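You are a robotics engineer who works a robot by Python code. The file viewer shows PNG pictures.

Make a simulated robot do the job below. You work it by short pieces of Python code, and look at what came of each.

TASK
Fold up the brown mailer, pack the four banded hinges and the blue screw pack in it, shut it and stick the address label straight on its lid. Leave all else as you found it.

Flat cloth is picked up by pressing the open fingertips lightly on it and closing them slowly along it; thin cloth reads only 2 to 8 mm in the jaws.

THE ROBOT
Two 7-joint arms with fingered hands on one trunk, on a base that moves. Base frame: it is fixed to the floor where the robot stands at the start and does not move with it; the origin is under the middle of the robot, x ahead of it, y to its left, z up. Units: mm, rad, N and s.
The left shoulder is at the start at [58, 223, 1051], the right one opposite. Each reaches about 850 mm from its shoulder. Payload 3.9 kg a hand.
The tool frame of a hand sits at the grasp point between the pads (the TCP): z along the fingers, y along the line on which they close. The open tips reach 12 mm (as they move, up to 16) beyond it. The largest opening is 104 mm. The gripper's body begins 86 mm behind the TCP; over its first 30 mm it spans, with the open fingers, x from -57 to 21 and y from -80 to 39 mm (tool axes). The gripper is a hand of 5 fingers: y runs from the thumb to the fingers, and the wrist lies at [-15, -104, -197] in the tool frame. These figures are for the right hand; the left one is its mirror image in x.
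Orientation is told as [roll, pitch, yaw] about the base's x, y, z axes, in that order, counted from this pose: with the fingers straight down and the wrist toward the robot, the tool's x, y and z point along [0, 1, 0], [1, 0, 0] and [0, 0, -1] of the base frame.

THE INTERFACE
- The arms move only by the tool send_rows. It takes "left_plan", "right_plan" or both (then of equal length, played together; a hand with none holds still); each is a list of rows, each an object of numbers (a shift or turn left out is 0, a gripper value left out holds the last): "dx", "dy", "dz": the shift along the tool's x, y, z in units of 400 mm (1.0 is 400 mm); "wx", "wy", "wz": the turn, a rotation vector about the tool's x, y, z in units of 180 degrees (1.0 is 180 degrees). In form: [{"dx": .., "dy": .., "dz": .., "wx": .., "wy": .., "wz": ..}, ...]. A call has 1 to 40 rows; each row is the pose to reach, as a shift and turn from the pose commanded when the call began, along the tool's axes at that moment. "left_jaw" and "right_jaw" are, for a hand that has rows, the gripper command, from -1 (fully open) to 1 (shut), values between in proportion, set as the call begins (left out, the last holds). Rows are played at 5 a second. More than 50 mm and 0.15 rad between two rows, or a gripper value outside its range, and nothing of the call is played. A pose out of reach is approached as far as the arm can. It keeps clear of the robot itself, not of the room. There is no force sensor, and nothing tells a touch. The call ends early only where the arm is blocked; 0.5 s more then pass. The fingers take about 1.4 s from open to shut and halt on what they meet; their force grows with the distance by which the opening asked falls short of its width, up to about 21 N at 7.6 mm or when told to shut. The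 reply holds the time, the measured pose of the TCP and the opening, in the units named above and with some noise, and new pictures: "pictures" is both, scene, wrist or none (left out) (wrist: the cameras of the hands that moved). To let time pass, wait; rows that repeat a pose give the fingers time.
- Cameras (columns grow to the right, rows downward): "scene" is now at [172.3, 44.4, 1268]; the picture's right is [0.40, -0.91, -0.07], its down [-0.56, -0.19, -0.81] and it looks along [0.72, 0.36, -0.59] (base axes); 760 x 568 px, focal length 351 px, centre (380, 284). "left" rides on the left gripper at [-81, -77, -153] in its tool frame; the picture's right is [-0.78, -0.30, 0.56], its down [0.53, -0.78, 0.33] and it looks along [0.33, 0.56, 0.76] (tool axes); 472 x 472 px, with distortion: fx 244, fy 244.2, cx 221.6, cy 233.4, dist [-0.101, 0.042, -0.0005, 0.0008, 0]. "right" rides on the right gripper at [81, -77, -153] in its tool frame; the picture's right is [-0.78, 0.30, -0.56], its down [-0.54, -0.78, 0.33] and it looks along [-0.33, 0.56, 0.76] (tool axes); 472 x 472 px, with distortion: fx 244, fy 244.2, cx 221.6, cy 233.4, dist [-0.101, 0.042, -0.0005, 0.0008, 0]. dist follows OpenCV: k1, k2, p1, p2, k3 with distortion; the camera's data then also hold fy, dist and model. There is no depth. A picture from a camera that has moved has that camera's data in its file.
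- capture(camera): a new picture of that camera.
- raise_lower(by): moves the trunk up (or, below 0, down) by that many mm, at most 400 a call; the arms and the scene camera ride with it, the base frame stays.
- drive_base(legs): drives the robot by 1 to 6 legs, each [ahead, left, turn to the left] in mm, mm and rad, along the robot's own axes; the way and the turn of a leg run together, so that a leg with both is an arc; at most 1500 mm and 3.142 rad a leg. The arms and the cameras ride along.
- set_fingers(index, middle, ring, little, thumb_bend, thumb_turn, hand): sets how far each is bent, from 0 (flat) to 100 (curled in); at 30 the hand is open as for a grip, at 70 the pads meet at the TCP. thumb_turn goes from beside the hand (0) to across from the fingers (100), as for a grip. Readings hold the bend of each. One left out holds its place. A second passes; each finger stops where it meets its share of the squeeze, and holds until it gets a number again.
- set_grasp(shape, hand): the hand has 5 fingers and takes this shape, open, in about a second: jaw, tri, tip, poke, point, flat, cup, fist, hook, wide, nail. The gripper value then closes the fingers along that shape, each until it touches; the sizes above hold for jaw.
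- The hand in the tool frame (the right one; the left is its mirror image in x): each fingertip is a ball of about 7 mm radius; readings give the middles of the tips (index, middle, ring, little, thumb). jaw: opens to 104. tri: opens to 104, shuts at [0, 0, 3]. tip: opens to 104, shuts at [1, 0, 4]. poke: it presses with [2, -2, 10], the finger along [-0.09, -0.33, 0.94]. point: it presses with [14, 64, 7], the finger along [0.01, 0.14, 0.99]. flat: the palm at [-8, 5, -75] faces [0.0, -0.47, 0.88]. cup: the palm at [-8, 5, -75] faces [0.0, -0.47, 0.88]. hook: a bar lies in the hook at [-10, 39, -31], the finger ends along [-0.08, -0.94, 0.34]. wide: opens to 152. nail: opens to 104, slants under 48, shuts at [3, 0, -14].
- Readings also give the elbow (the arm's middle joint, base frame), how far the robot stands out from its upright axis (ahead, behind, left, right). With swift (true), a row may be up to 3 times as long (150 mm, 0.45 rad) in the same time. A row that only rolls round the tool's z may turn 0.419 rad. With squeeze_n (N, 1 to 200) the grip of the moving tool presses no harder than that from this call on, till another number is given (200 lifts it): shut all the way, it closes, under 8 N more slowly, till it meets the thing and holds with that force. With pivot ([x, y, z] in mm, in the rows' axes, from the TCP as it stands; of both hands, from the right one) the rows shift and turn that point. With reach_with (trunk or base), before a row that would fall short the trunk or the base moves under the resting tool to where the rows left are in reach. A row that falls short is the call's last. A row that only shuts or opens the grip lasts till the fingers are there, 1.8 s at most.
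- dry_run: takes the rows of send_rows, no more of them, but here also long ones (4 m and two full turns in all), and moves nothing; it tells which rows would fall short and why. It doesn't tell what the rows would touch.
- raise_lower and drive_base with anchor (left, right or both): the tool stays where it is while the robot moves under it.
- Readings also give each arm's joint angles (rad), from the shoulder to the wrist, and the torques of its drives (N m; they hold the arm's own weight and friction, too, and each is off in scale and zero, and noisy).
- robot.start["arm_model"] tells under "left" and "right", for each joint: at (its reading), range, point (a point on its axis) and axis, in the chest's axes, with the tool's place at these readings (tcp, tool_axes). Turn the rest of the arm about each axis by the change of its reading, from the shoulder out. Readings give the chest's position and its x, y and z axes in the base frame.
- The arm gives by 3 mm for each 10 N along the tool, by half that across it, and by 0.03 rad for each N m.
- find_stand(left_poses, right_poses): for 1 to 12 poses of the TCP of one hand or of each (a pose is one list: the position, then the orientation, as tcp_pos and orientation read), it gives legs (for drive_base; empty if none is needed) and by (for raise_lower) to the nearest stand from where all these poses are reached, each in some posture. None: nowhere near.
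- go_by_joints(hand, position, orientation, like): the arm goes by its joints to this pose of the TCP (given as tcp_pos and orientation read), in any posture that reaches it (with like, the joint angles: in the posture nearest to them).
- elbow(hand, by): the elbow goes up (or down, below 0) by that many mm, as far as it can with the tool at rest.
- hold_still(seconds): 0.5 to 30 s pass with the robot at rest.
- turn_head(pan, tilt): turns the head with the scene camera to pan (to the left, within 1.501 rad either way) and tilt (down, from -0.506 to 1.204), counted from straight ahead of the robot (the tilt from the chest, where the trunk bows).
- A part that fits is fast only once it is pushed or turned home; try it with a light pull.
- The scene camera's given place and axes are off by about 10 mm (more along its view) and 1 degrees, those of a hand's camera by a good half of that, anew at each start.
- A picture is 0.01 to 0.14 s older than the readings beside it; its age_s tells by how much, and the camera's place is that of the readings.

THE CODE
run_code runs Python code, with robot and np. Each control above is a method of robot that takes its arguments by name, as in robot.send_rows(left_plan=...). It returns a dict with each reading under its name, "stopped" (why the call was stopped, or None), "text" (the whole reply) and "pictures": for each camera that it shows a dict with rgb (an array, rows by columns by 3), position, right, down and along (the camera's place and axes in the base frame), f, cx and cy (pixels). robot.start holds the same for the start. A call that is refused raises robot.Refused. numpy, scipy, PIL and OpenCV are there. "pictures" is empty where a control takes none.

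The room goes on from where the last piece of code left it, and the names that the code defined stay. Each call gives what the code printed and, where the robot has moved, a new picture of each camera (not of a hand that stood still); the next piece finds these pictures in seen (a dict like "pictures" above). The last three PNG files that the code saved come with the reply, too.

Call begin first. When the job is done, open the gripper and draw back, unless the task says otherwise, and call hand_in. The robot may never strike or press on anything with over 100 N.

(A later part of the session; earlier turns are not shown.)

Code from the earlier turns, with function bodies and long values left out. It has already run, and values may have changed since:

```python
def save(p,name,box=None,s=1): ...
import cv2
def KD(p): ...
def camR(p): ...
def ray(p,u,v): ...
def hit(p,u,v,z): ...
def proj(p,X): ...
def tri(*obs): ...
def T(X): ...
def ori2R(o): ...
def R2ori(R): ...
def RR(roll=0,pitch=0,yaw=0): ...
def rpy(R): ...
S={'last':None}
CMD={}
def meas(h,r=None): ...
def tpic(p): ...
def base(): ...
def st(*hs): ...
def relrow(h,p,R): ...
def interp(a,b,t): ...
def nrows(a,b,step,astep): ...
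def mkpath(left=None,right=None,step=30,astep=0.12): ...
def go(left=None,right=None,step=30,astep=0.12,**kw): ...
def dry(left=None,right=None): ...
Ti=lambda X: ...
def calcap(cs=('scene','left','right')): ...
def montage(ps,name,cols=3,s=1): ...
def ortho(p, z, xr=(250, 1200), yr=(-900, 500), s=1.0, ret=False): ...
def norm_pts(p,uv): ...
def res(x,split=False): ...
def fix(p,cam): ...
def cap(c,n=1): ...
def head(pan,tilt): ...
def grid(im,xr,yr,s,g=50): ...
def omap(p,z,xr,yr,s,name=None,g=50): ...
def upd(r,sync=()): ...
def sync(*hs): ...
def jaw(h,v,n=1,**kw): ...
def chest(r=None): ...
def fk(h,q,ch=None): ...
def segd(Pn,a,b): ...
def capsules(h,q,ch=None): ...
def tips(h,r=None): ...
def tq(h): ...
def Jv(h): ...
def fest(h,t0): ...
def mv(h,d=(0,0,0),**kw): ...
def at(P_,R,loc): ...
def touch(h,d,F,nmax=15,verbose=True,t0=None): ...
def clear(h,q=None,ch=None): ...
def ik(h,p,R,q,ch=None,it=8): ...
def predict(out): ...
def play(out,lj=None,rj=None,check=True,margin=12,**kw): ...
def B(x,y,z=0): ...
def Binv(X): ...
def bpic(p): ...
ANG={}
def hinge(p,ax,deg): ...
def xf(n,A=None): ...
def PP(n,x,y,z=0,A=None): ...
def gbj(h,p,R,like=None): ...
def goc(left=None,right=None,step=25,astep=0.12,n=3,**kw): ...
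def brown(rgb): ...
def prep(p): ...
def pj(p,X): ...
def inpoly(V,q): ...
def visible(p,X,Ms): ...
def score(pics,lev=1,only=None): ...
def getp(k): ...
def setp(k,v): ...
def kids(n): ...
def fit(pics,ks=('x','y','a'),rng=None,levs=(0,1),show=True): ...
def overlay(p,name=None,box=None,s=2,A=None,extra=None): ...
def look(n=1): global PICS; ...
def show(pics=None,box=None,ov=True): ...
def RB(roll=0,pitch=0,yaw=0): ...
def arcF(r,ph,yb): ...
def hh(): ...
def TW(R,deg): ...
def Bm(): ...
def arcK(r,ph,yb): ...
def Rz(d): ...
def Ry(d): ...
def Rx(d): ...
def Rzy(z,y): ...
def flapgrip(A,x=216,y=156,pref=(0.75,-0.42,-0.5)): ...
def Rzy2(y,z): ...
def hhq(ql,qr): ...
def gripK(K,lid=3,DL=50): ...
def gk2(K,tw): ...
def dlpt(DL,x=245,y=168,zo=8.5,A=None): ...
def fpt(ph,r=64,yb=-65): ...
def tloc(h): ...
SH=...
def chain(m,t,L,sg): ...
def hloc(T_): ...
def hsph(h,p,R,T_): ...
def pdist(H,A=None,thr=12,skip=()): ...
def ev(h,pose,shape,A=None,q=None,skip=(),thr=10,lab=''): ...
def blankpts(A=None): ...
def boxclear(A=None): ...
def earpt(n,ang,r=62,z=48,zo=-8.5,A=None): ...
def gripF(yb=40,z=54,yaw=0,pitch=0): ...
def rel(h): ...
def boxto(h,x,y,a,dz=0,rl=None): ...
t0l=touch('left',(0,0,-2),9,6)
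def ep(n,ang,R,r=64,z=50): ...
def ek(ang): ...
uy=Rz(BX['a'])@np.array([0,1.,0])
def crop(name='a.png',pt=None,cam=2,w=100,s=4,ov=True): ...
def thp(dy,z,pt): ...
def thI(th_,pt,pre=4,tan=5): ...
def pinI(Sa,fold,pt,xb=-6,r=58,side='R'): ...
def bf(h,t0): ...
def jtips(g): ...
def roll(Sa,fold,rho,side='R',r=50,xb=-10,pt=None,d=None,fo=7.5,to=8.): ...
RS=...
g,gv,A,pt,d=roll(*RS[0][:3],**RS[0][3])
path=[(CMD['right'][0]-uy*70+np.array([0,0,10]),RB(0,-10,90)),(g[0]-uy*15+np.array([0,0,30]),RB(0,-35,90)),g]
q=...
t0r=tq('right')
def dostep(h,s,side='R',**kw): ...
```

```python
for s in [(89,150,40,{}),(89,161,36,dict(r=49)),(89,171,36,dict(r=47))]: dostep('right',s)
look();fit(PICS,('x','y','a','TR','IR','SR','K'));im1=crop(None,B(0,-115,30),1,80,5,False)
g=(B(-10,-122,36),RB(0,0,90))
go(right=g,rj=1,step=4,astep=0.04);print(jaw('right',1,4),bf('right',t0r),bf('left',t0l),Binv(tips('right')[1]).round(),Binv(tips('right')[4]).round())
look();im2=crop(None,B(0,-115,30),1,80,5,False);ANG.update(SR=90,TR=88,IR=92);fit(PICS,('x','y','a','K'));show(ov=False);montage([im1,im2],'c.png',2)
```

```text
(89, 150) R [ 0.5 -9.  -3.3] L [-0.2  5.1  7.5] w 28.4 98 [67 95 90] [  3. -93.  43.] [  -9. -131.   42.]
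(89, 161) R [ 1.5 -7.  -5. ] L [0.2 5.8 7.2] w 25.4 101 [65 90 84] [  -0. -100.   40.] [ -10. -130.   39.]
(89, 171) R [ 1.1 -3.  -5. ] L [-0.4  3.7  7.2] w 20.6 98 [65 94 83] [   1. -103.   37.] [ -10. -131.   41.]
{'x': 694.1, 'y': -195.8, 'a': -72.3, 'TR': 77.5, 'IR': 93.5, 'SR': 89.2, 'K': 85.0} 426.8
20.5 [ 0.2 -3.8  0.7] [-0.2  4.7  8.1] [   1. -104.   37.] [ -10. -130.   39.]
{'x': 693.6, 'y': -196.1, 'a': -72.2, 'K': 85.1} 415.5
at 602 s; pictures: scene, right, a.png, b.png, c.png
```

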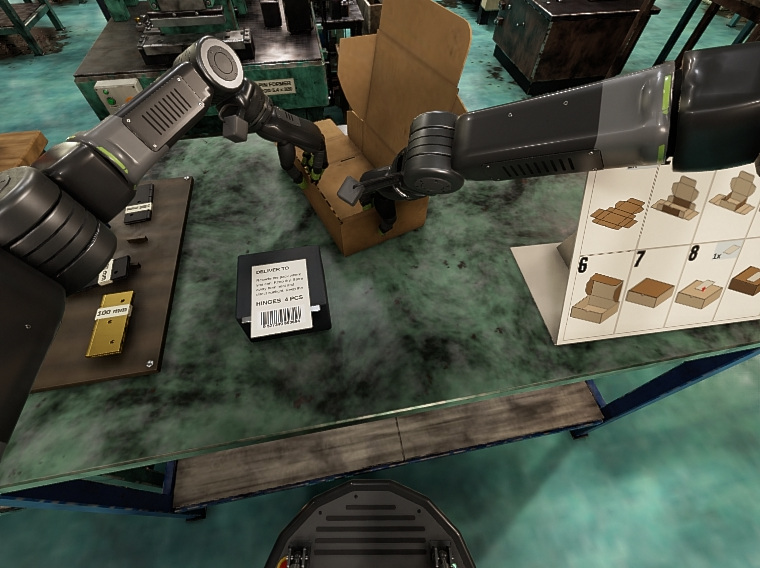

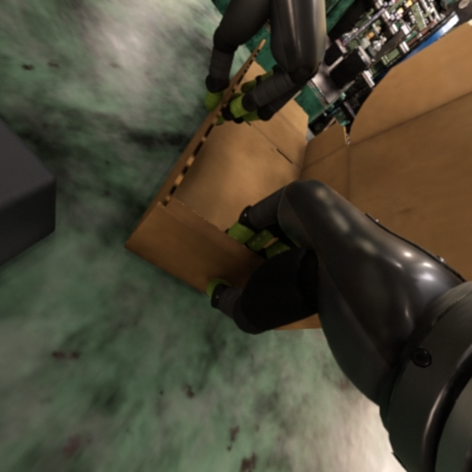

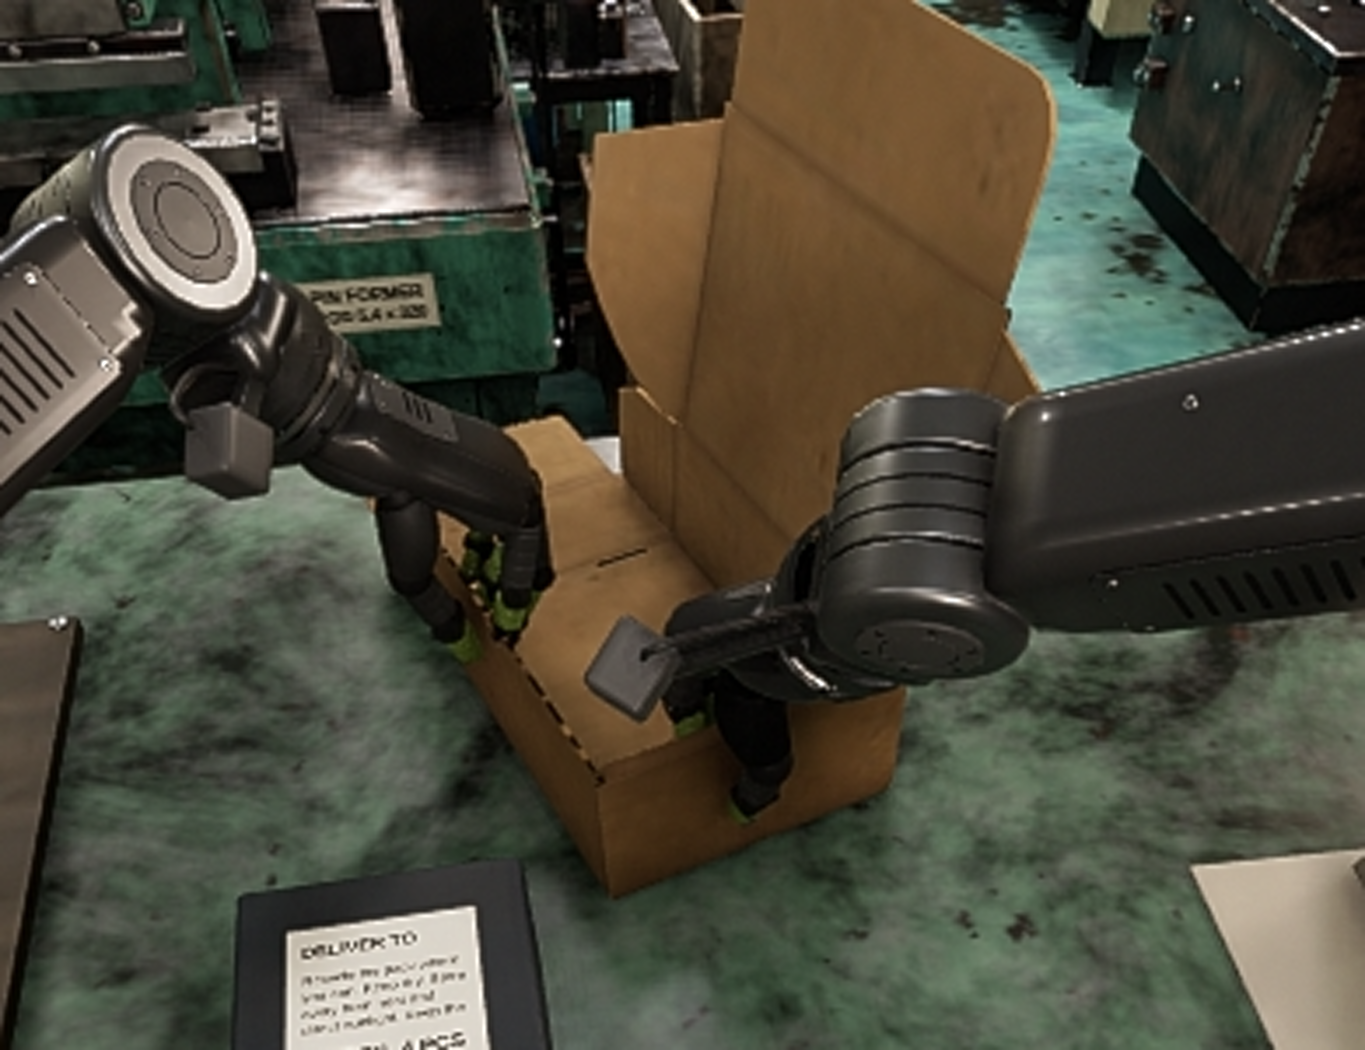

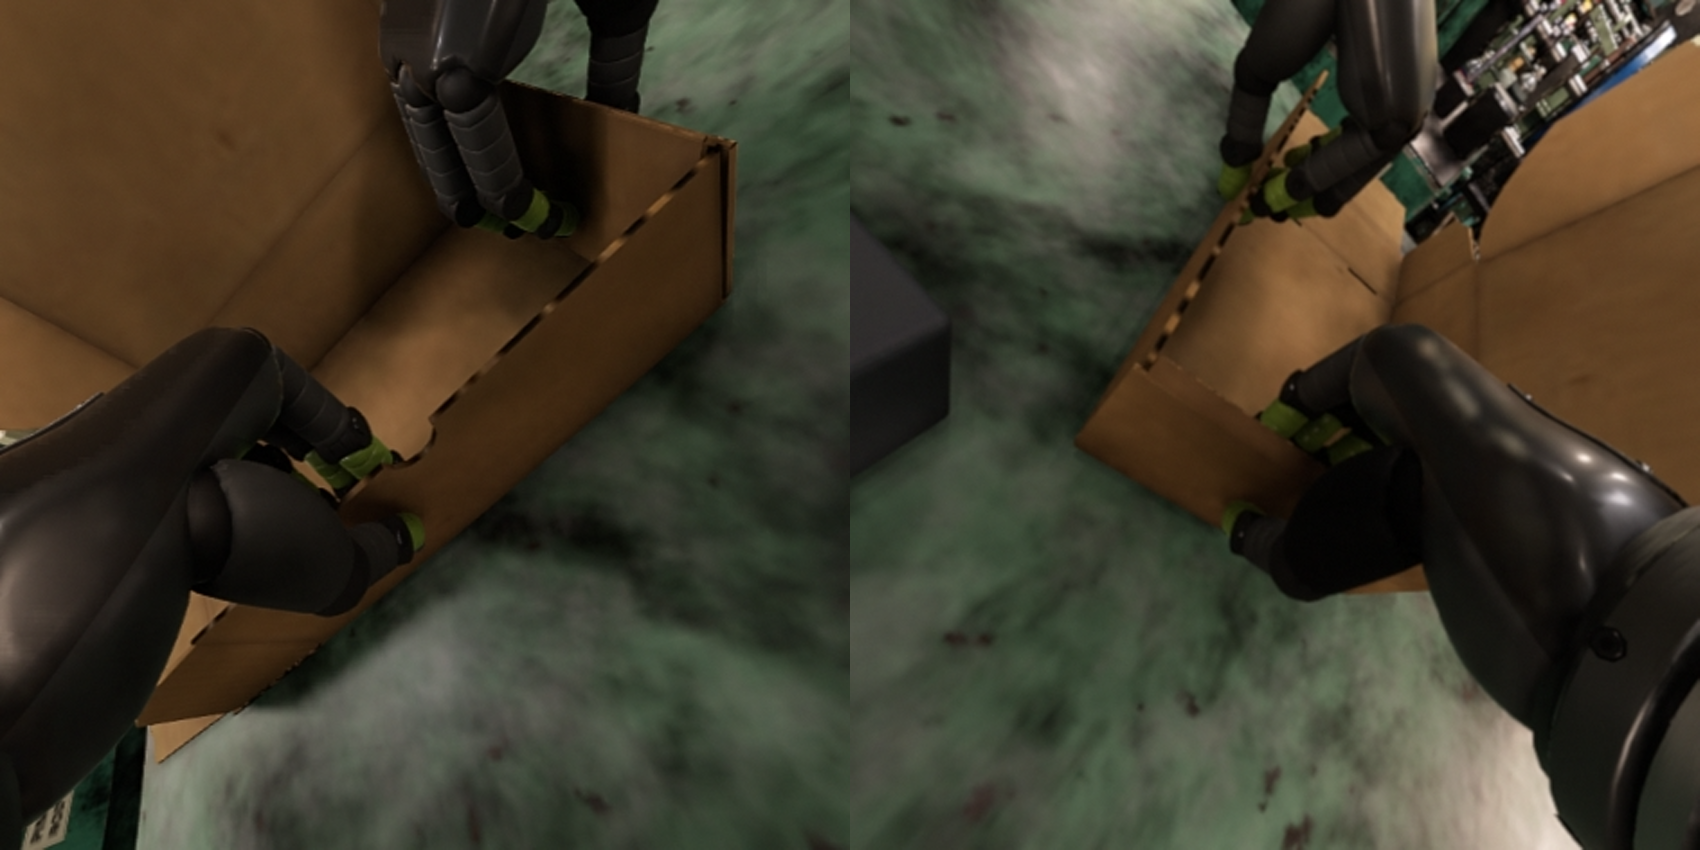

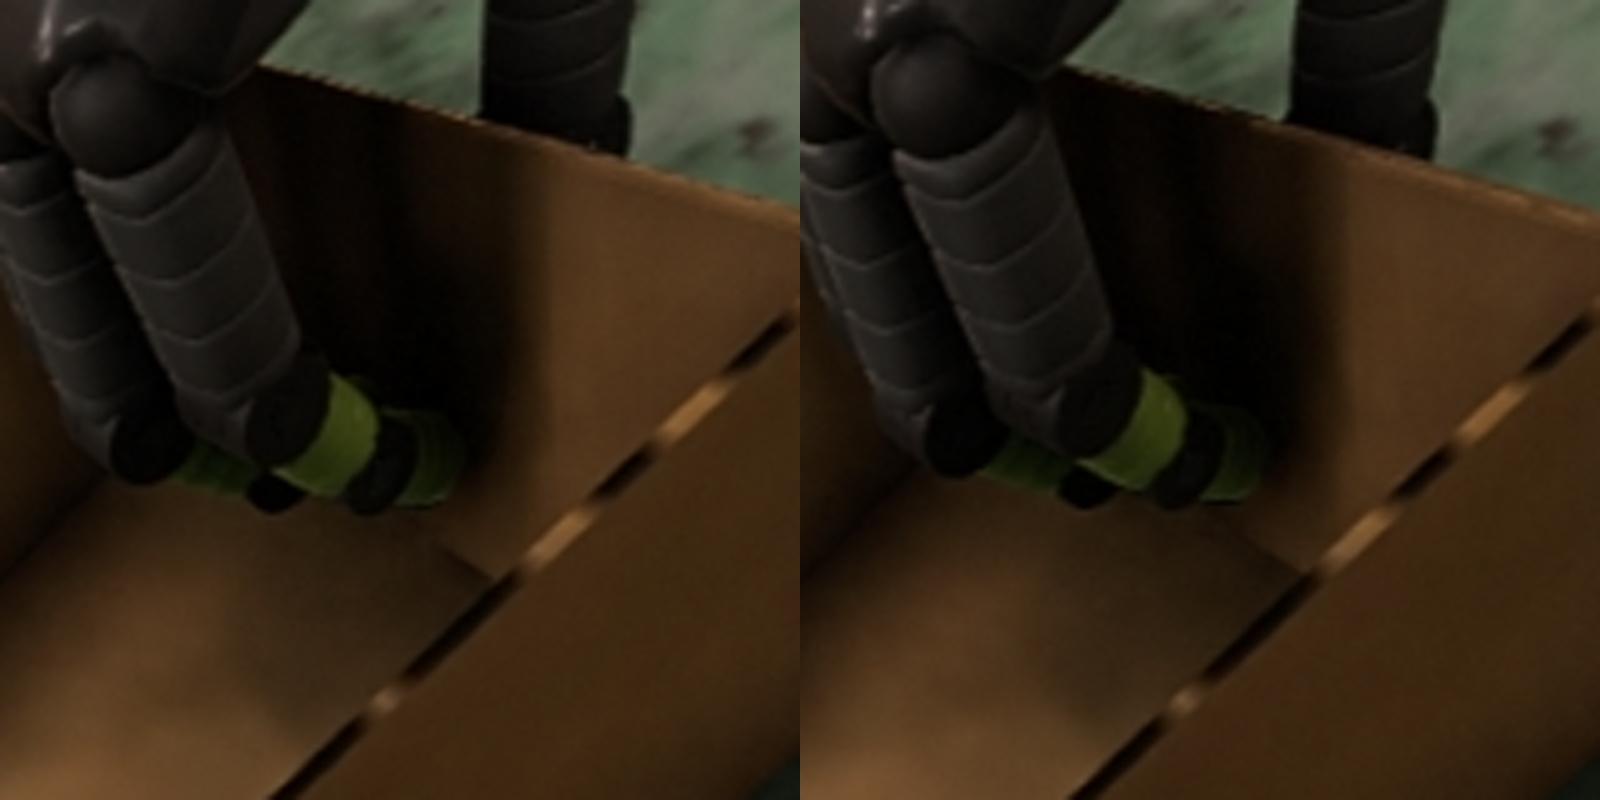

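```python
st('right');print(tloc('right').round(1));print(np.array([Binv(t) for t in tips('right')]).round(1))
PICS[1]=cap('left',4)
p=PICS[1];s=8;b=(230,40,420,200)
im=cv2.resize(p['rgb'][b[1]:b[3],b[0]:b[2]],None,fx=s,fy=s,interpolation=cv2.INTER_CUBIC).astype(float)
im=(255*np.clip(im/255*1.6,0,1)**0.7).astype(np.uint8)
for yb,c in ((-117.5,(0,255,255)),(-107.5,(255,0,0)),(-97.5,(0,255,0))):
    for u in pj(p,np.array([B(x,yb,2.5) for x in range(-80,81,10)])): cv2.circle(im,tuple(int(v) for v in ((u-b[:2]+.5)*s)),2,c,-1)
save(im,'a.png')
```

```text
right: p=[ 577.4 -222.9  838.5] rpy=[-0.1  0.3 17.6] err=[2.6 0.5 4.1] rot=[-0.1  0.3 -0.1] w=20.5 elbow=[ 299. -468. 1172.]
    q [2.059, 0.316, -2.183, 1.602, 1.319, -0.627, 1.011] bend [66.0, 65.0, 65.0, 66.0, 63.0, 100.0]
  t 601.8 base (array([ 10.801, -98.08 ]), -0.19499999999999995) chest [  23. -101. 1078.] [-197.0, 194.0]
[[  6.3  14.3   2.6]
 [-10.8  15.3   3. ]
 [-27.3  15.1  -1.2]
 [-43.   15.7 -11.4]
 [  0.3 -10.9   1.1]]
[[ -16.2 -104.5   37.4]
 [   0.9 -103.6   37. ]
 [  17.4 -103.8   41.2]
 [  33.1 -103.2   51.4]
 [ -10.3 -129.8   39. ]]
at 602 s; pictures: a.png
```

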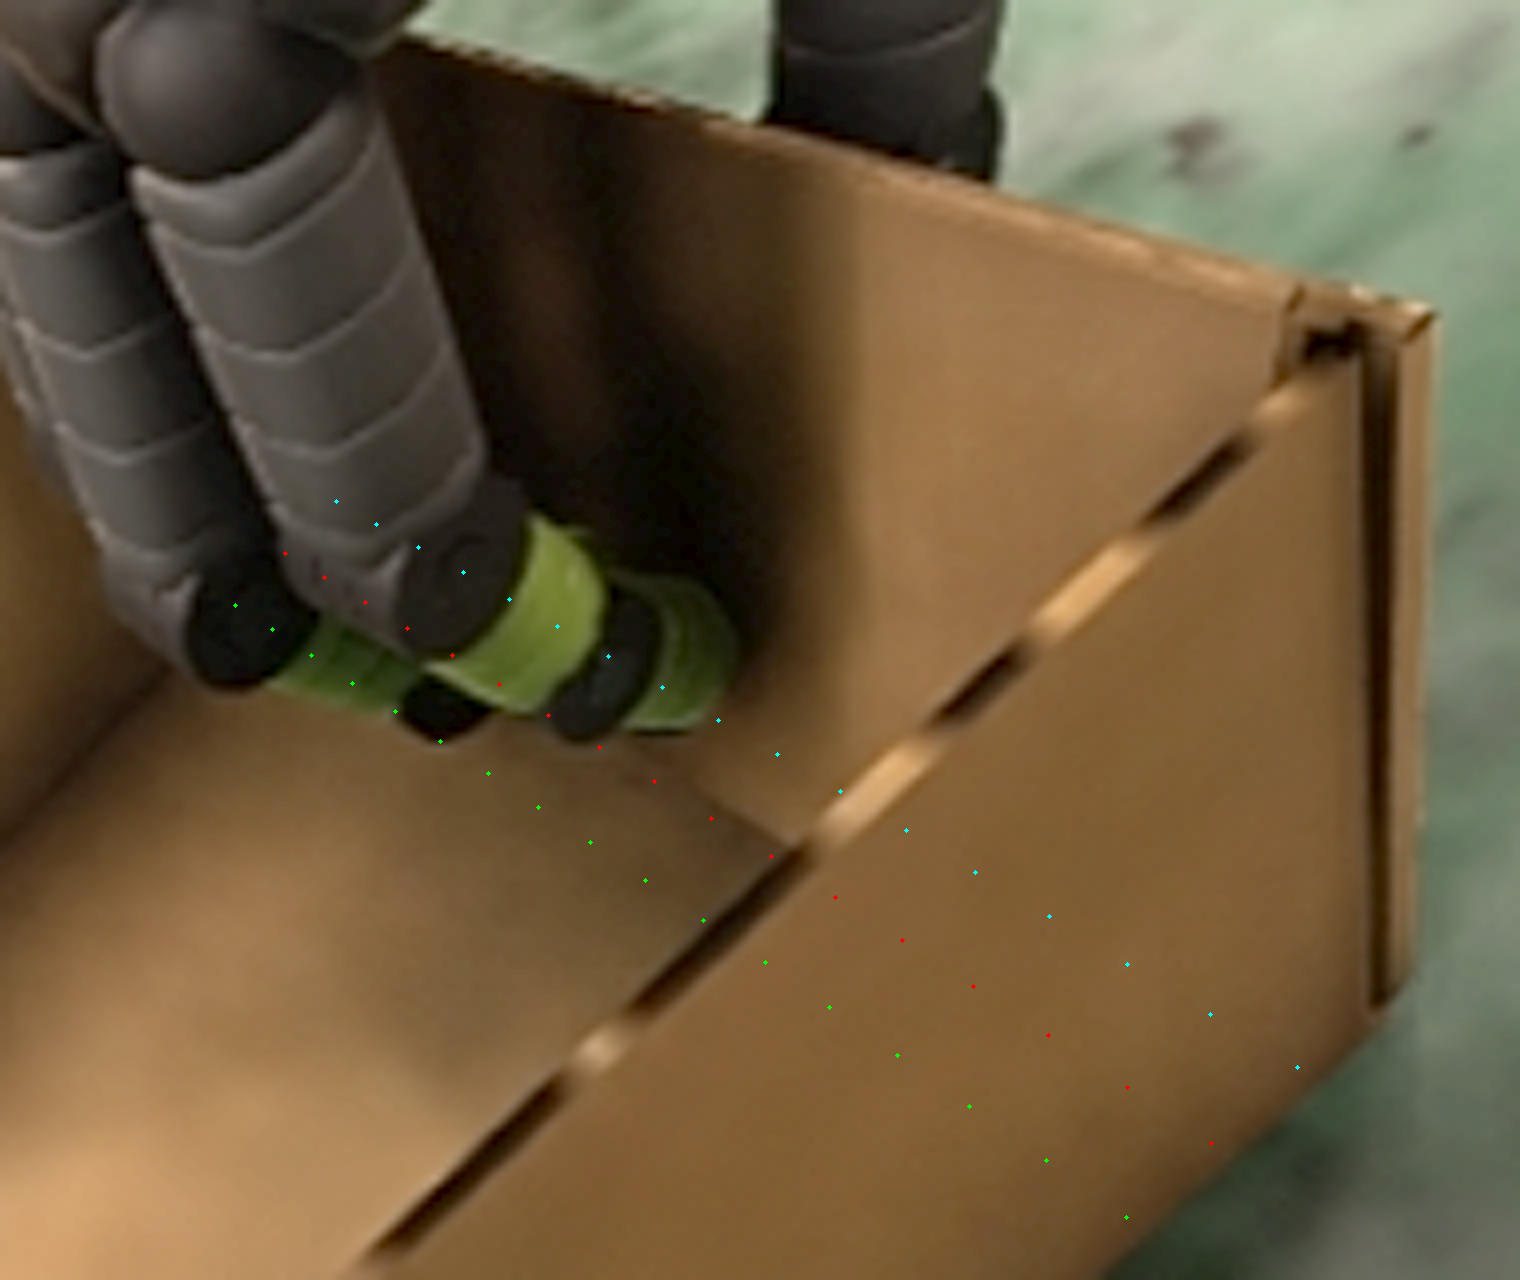

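```python
for pt,z in ((0,40),(-5,41),(-10,41),(-15,41)):
    go(right=(B(-10,-121,z),RB(0,pt,90)),step=4,astep=0.04);jaw('right',1,2)
    print(pt,S['last']['right_width'],bf('right',t0r),bf('left',t0l),Binv(tips('right')[1]).round(1),Binv(tips('right')[4]).round(1),S['last']['right_bend'])
def edgepic(cam='left',b=(230,40,420,200),sg=-1,name='a.png',s=7):
    p=cap(cam,3)
    im=cv2.resize(p['rgb'][b[1]:b[3],b[0]:b[2]],None,fx=s,fy=s,interpolation=cv2.INTER_CUBIC).astype(float)
    im=(255*np.clip(im/255*1.6,0,1)**0.7).astype(np.uint8)
    for yb,c in ((117.5,(0,255,255)),(107.5,(255,0,0))):
        for u in pj(p,np.array([B(x,sg*yb,2.5) for x in range(-80,81,10)])): cv2.circle(im,tuple(int(v) for v in ((u-b[:2]+.5)*s)),2,c,-1)
    save(im,name)
edgepic()
```

```text
0 16.7 [-0.6 -1.1 -4.9] [-0.3  3.1  7.3] [   0.7 -106.4   36.3] [ -11.7 -131.5   38.5] [66.0, 65.0, 65.0, 68.0, 65.0, 100.0]
-5 15.5 [ 0.7 -2.2 -6.2] [-0.2  2.5  7.7] [   0.4 -106.5   39.6] [ -12.3 -132.1   38.6] [66.0, 66.0, 66.0, 68.0, 65.0, 100.0]
-10 15.2 [ 0.5 -4.6 -4.2] [-0.2  2.7  7.3] [   0.4 -107.5   40.1] [ -10.5 -132.2   38.3] [67.0, 66.0, 66.0, 67.0, 65.0, 100.0]
-15 14.8 [ 0.  -6.3 -1. ] [-0.1  3.1  7.6] [   0.3 -107.7   41.4] [ -10.5 -132.1   37.4] [68.0, 67.0, 66.0, 67.0, 65.0, 100.0]
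at 608 s; pictures: scene, right, a.png
```

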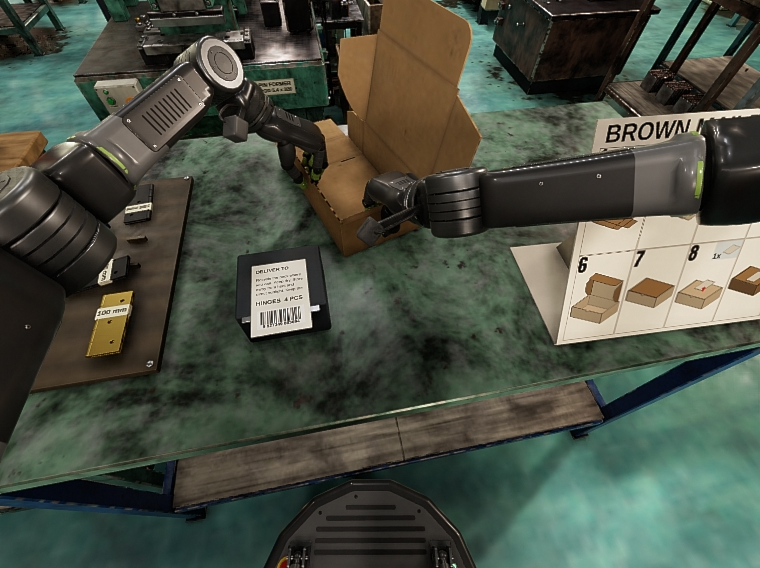

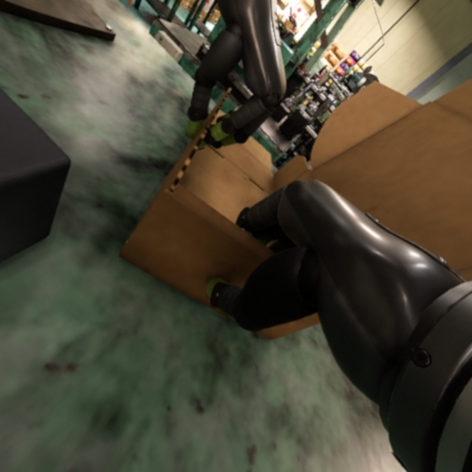

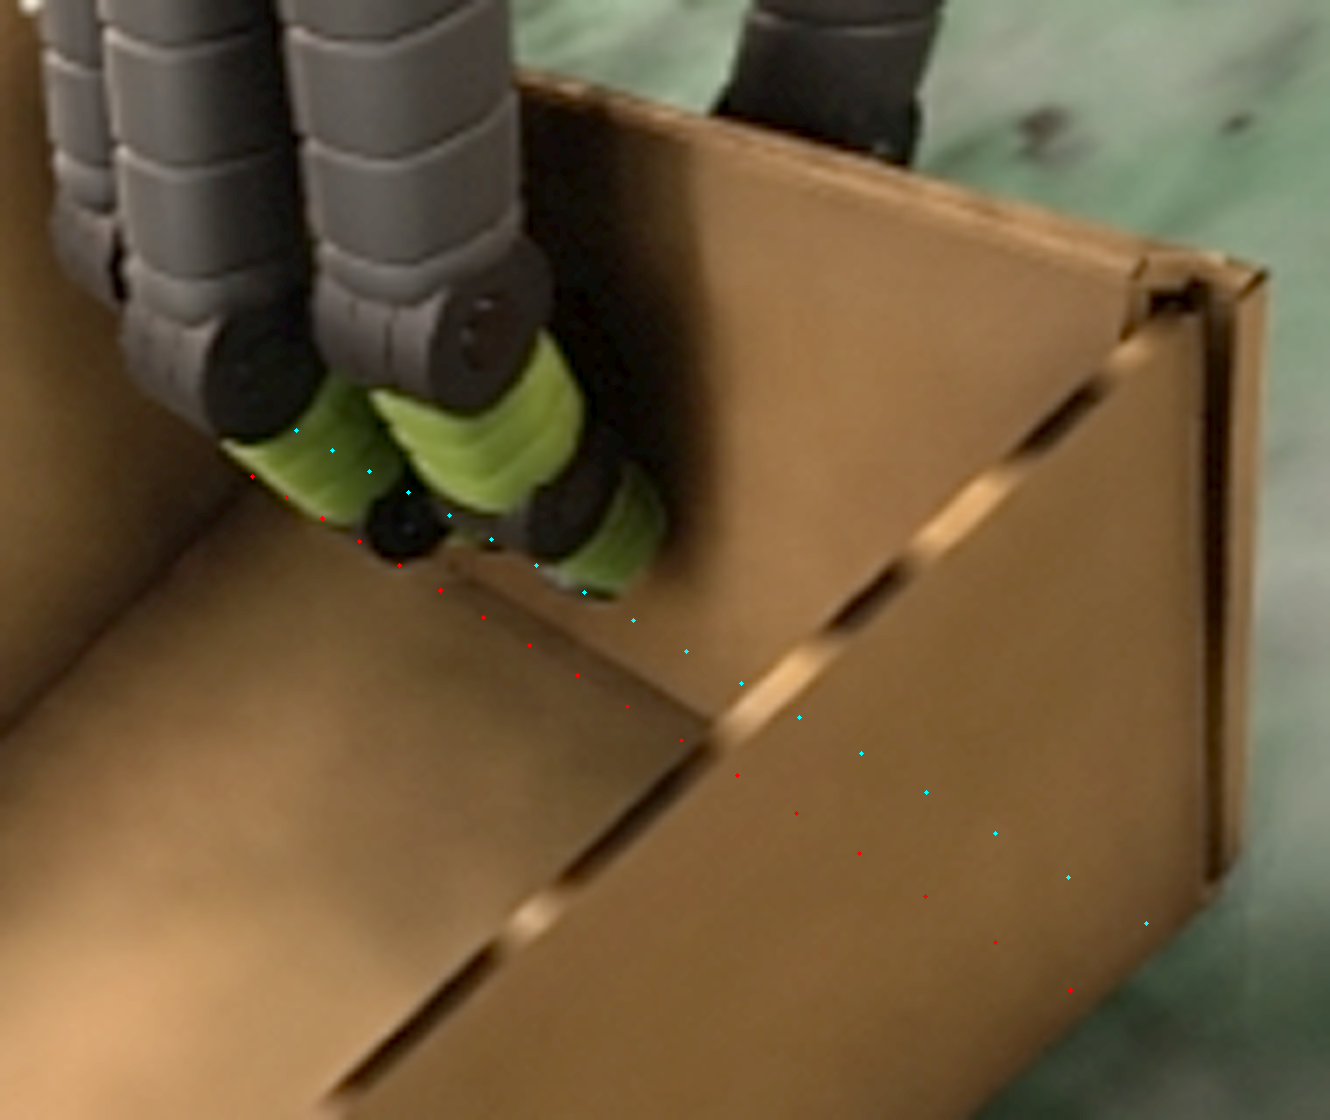

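```python
go(right=(B(-10,-120,42),RB(0,-8,90)),step=4,astep=0.04)
print(jaw('right',0.55,3),Binv(tips('right')[1]).round(1),Binv(tips('right')[4]).round(1))
edgepic(name='a.png',s=5)
print(jaw('right',0.2,3),Binv(tips('right')[1]).round(1),Binv(tips('right')[4]).round(1))
edgepic(name='b.png',s=5)
```

```text
20.4 [   1.  -103.2   40.5] [  -9.7 -134.1   37.4]
40.7 [  0.9 -90.8  40.9] [ -10.  -146.6   34.1]
at 613 s; pictures: scene, right, a.png, b.png
```

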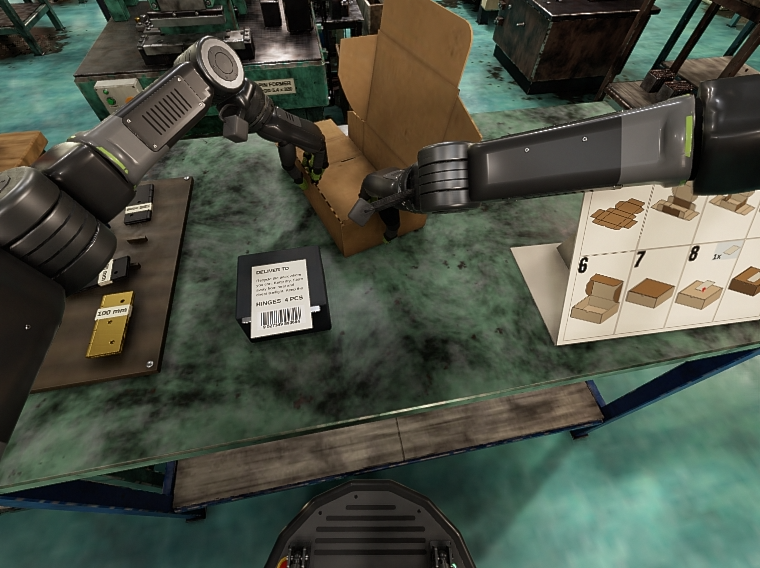

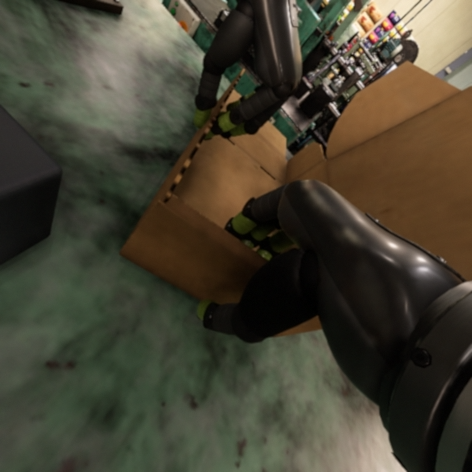

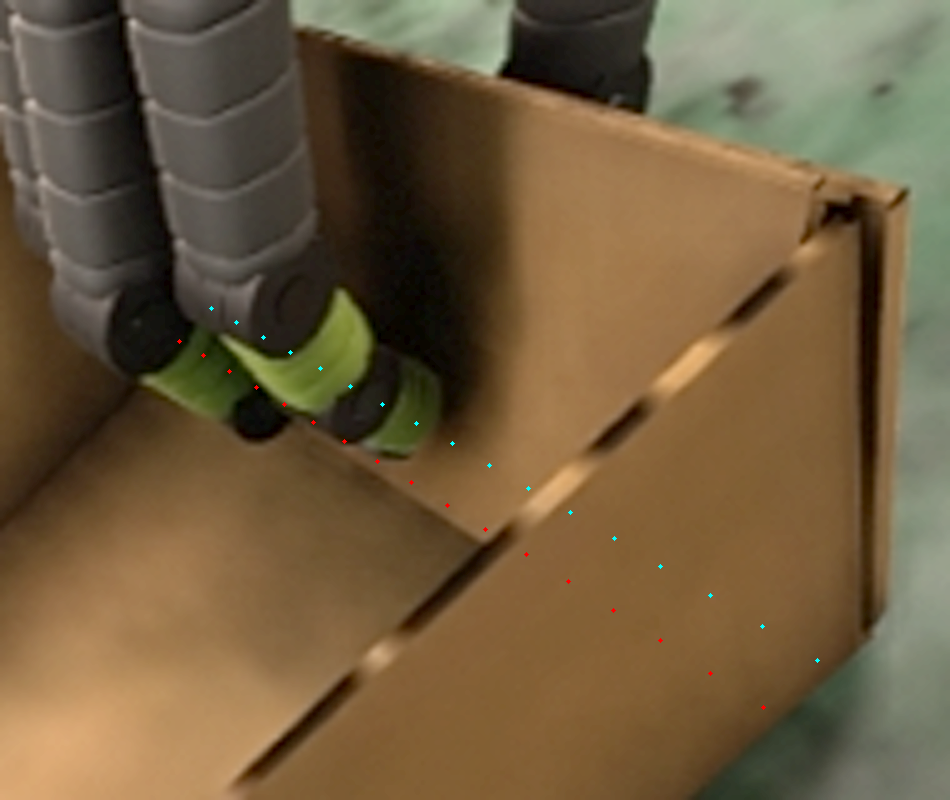

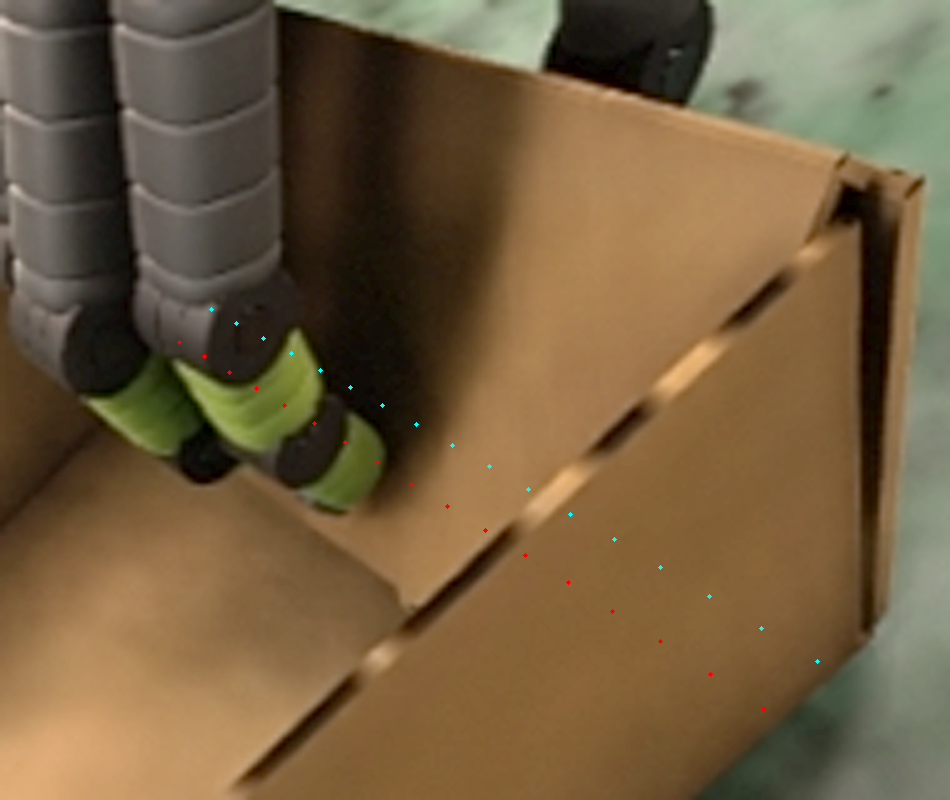

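```python
print(pdist(hsph('right',B(-10,-120,21),RB(0,2,90),jtips(0.8)),thr=6))
print(jaw('right',0.4,2))
go(right=(B(-10,-121,30),RB(0,0,90)),step=4,astep=0.05)
go(right=(B(-10,-121,21),RB(0,3,90)),step=4,astep=0.05)
print(S['last']['right_width'],bf('right',t0r),Binv(tips('right')[1]).round(1),Binv(tips('right')[4]).round(1))
print(jaw('right',1,4,squeeze_n=200),Binv(tips('right')[1]).round(1),Binv(tips('right')[4]).round(1))
for pt,z in ((0,23),(-5,24),(-10,24)):
    go(right=(B(-10,-121,z),RB(0,pt,90)),step=4,astep=0.04);jaw('right',1,2)
    print(pt,S['last']['right_width'],bf('right',t0r),bf('left',t0l),Binv(tips('right')[1]).round(1),Binv(tips('right')[4]).round(1),S['last']['right_bend'])
edgepic()
```

```text
{'eFR': (1, 14), 'SR': (0, 14), 'TR': (6, 4), 'IR': (3, 11)}
30.0
30.0 [ 0.1 -1.6 -6.1] [  1.4 -99.   15.8] [  -8.6 -144.9   18.7]
17.6 [   1.1 -106.5   15.5] [  -8.8 -129.1   16.6]
0 15.9 [  1.7  -5.9 -11.9] [-1.8  4.2  7.6] [   0.6 -107.6   16.6] [  -9.2 -129.2   17.5] [65.0, 64.0, 64.0, 65.0, 75.0, 100.0]
-5 12.4 [  2.2  -6.5 -10.1] [-1.5  5.3  7.5] [   0.7 -108.4   20.5] [  -9.8 -129.1   18.8] [66.0, 65.0, 64.0, 65.0, 73.0, 100.0]
-10 11.3 [ 0.5 -5.6 -7.6] [0.1 5.2 7.6] [  -0.3 -109.6   20.9] [ -11.6 -131.1   18.2] [66.0, 66.0, 65.0, 66.0, 68.0, 100.0]
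at 625 s; pictures: scene, right, a.png
```

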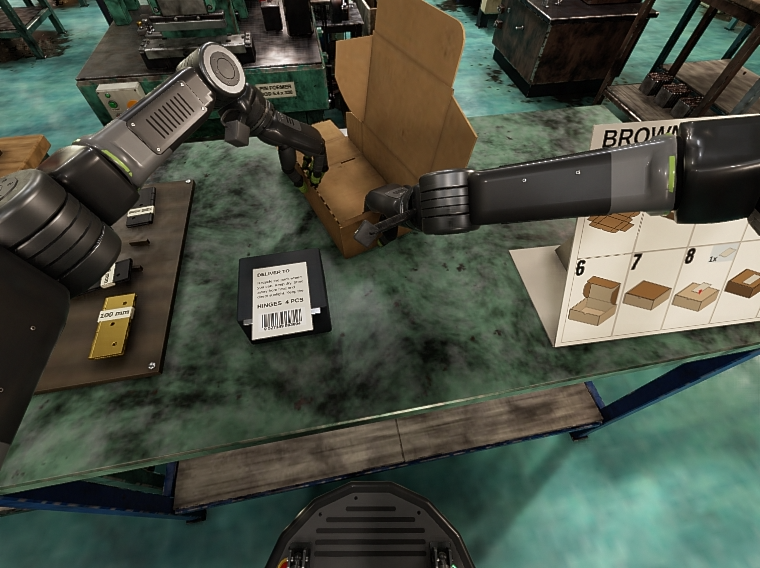

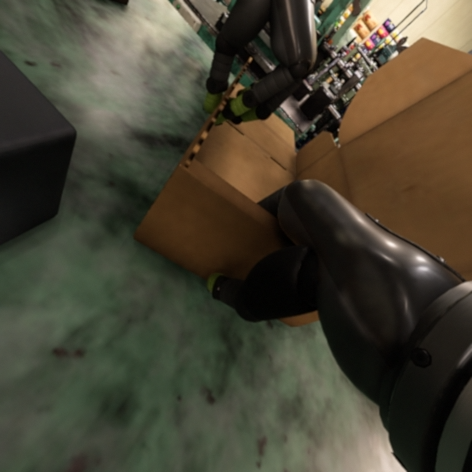

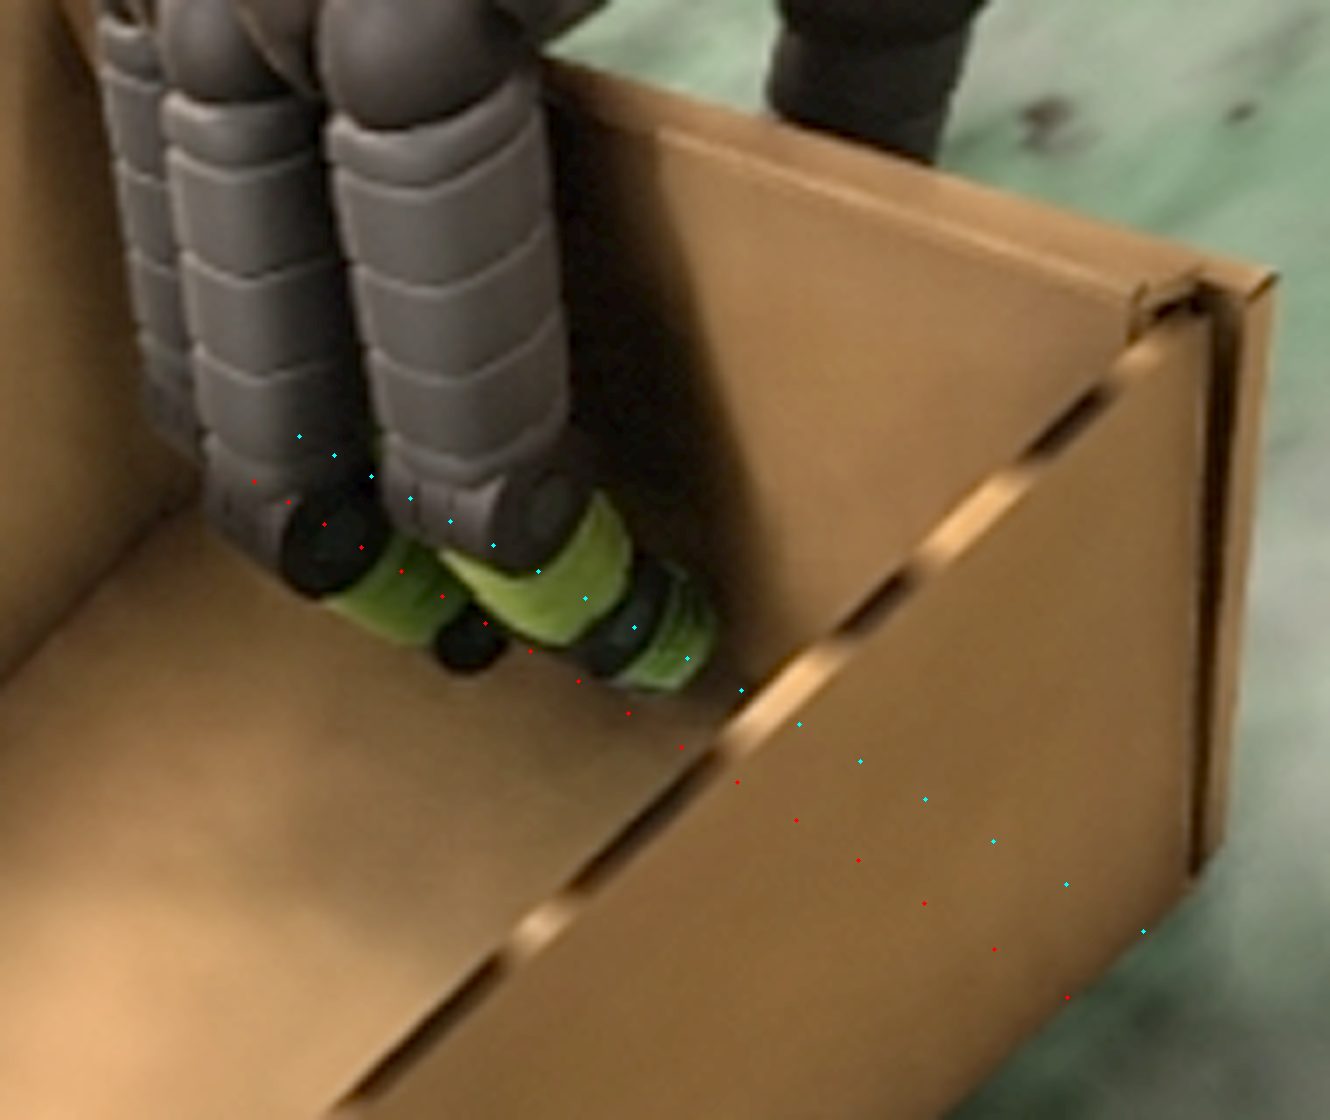

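```python
print(jaw('right',0.5,3),Binv(tips('right')[1]).round(1),Binv(tips('right')[4]).round(1))
print(jaw('right',0.2,3),Binv(tips('right')[1]).round(1),Binv(tips('right')[4]).round(1))
mv('right',(0,0,20))
edgepic(name='a.png',s=7)
```

```text
29.0 [  0.6 -99.4  24.2] [ -10.1 -142.1   17.4]
42.8 [ -0.2 -93.   25.5] [ -10.9 -149.4   16.3]
at 629 s; pictures: scene, right, a.png
```

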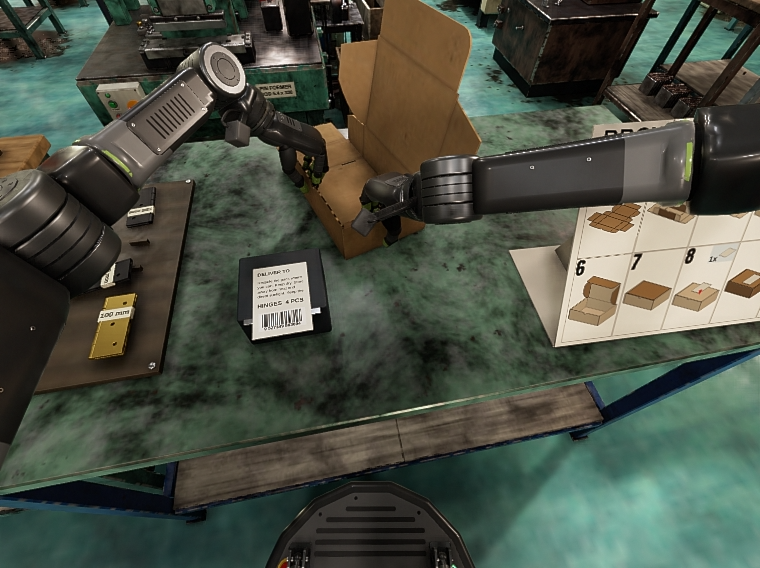

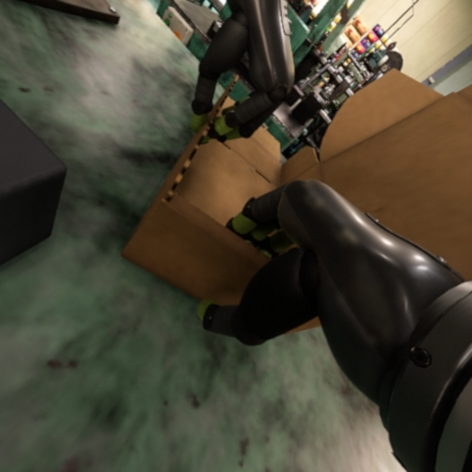

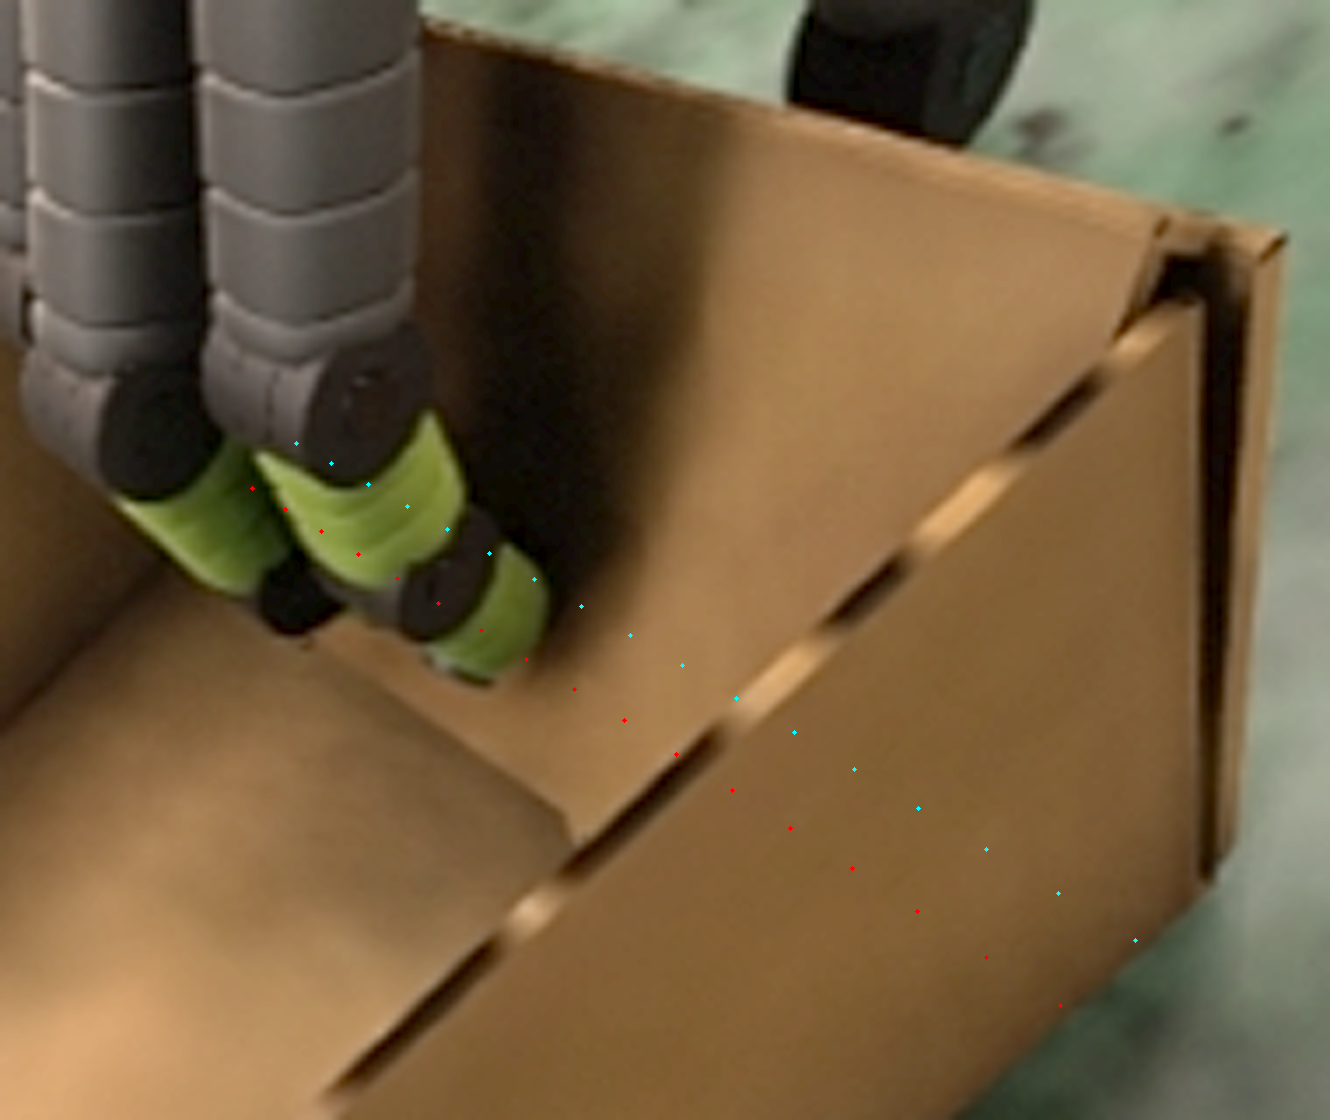

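```python
def rep(lab=''):
    T_=np.array([Binv(t) for t in tips('right')]);print(lab,'w',S['last']['right_width'],'gap',(T_[:3,1].mean()-T_[4,1]).round(1),T_[:,1].round(1),T_[:,2].round(),S['last']['right_bend'],bf('right',t0r),bf('left',t0l))
print(jaw('right',0.45,2))
go(right=(B(-8,-121,27),RB(0,-6,90)),step=5,astep=0.05);t0r=tq('right');rep('open')
jaw('right',1,4,squeeze_n=200);rep('shut');print(S['last']['text'][:1500])
for i in range(2):
    upd(robot.set_fingers(index=80,middle=80,ring=80,little=80,thumb_bend=80,hand='right'),());rep('sf')
edgepic()
```

```text
28.8
open w 30.1 gap 44.3 [ -99.5  -99.7  -98.8  -98.1 -143.7] [26. 25. 30. 42. 21.] [60.0, 60.0, 59.0, 59.0, 59.0, 100.0] [0. 0. 0.] [0.3 1.  7. ]
shut w 16.2 gap 19.5 [-109.9 -109.3 -109.6 -108.1 -129.1] [24. 23. 25. 38. 22.] [67.0, 66.0, 65.0, 64.0, 67.0, 100.0] [ 1.6 -4.6 -5.8] [-0.9  4.9  6.9]
time: 634.3
left_tcp_pos: [591.0, 390.6, 848.9]
left_orientation: [0.006, 0.001, -0.707]
left_width: 0.1
left_shape: jaw
left_bend: [70.0, 71.0, 73.0, 72.0, 69.0, 100.0]
left_fingertips: [[-6.6, 3.7, 4.8], [11.1, 1.6, 3.7], [27.6, -2.0, -2.0], [41.7, 0.4, -13.1], [-0.2, -9.7, 3.5]]
left_joint angles: [1.573, 0.305, -1.274, 0.675, 1.819, -1.241, -0.998]
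left_joint torques: [14.32, -1.79, 2.85, 3.12, 0.97, -0.62, 0.15]
left_elbow: [225.4, 387.9, 1035.4]
right_tcp_pos: [574.7, 222.2, 822.6]
right_orientation: [-0.001, -0.099, 1.055]
right_width: 16.2
right_shape: jaw
right_bend: [67.0, 66.0, 65.0, 64.0, 67.0, 100.0]
right_fingertips: [[4.9, 14.3, 2.0], [-10.9, 14.9, 2.3], [-27.0, 14.8, 0.5], [-42.1, 17.6, -12.0], [0.5, -4.9, 1.2]]
right_joint angles: [1.983, 0.394, -2.145, 1.695, 0.981, -0.627, 1.234]
right_joint torques: [23.39, -1.88, 8.05, -3.22, -0.88, 1.29, 0.24]
right_elbow: [548.4, -163.2, 1148.1]
right joints allow a turn about the tool's z of: [2.618, -0.175]
trunk travel left (down, up): [-197.0, 194.0]
robot x, y, heading: [74.5, -64.7, 0.551]
stands out: [743.0, 416.0, 375.0, 408.0]
chest position: [85.5, -59.0, 1077.6]
chest axes: [[0.8412, 0.5224, -0.1397], [-0.5276, 0.8495, 0.0002], [0.1188, 0.0736, 0.9902]]
head pan, tilt: [0.0, 0.801]
sf w 5.5 gap 19.5 [-111.7 -111.6 -112.1 -113.5 -131.3] [26. 26. 28. 39. 22.] [70.0, 70.0, 70.0, 70.0, 68.0, 100.0] [-1.  -1.5 -3.9] [0.1 2.8 6.9]
sf w 5.0 gap 18.3 [-113.2 -113.6 -113.7 -114.6 -131.8] [29. 28. 31. 41. 23.] [71.0, 71.0, 71.0, 71.0, 67.0, 100.0] [-3.2  0.6 -3.3] [1.2 2.8 7.2]
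at 636 s; pictures: scene, right, a.png
```

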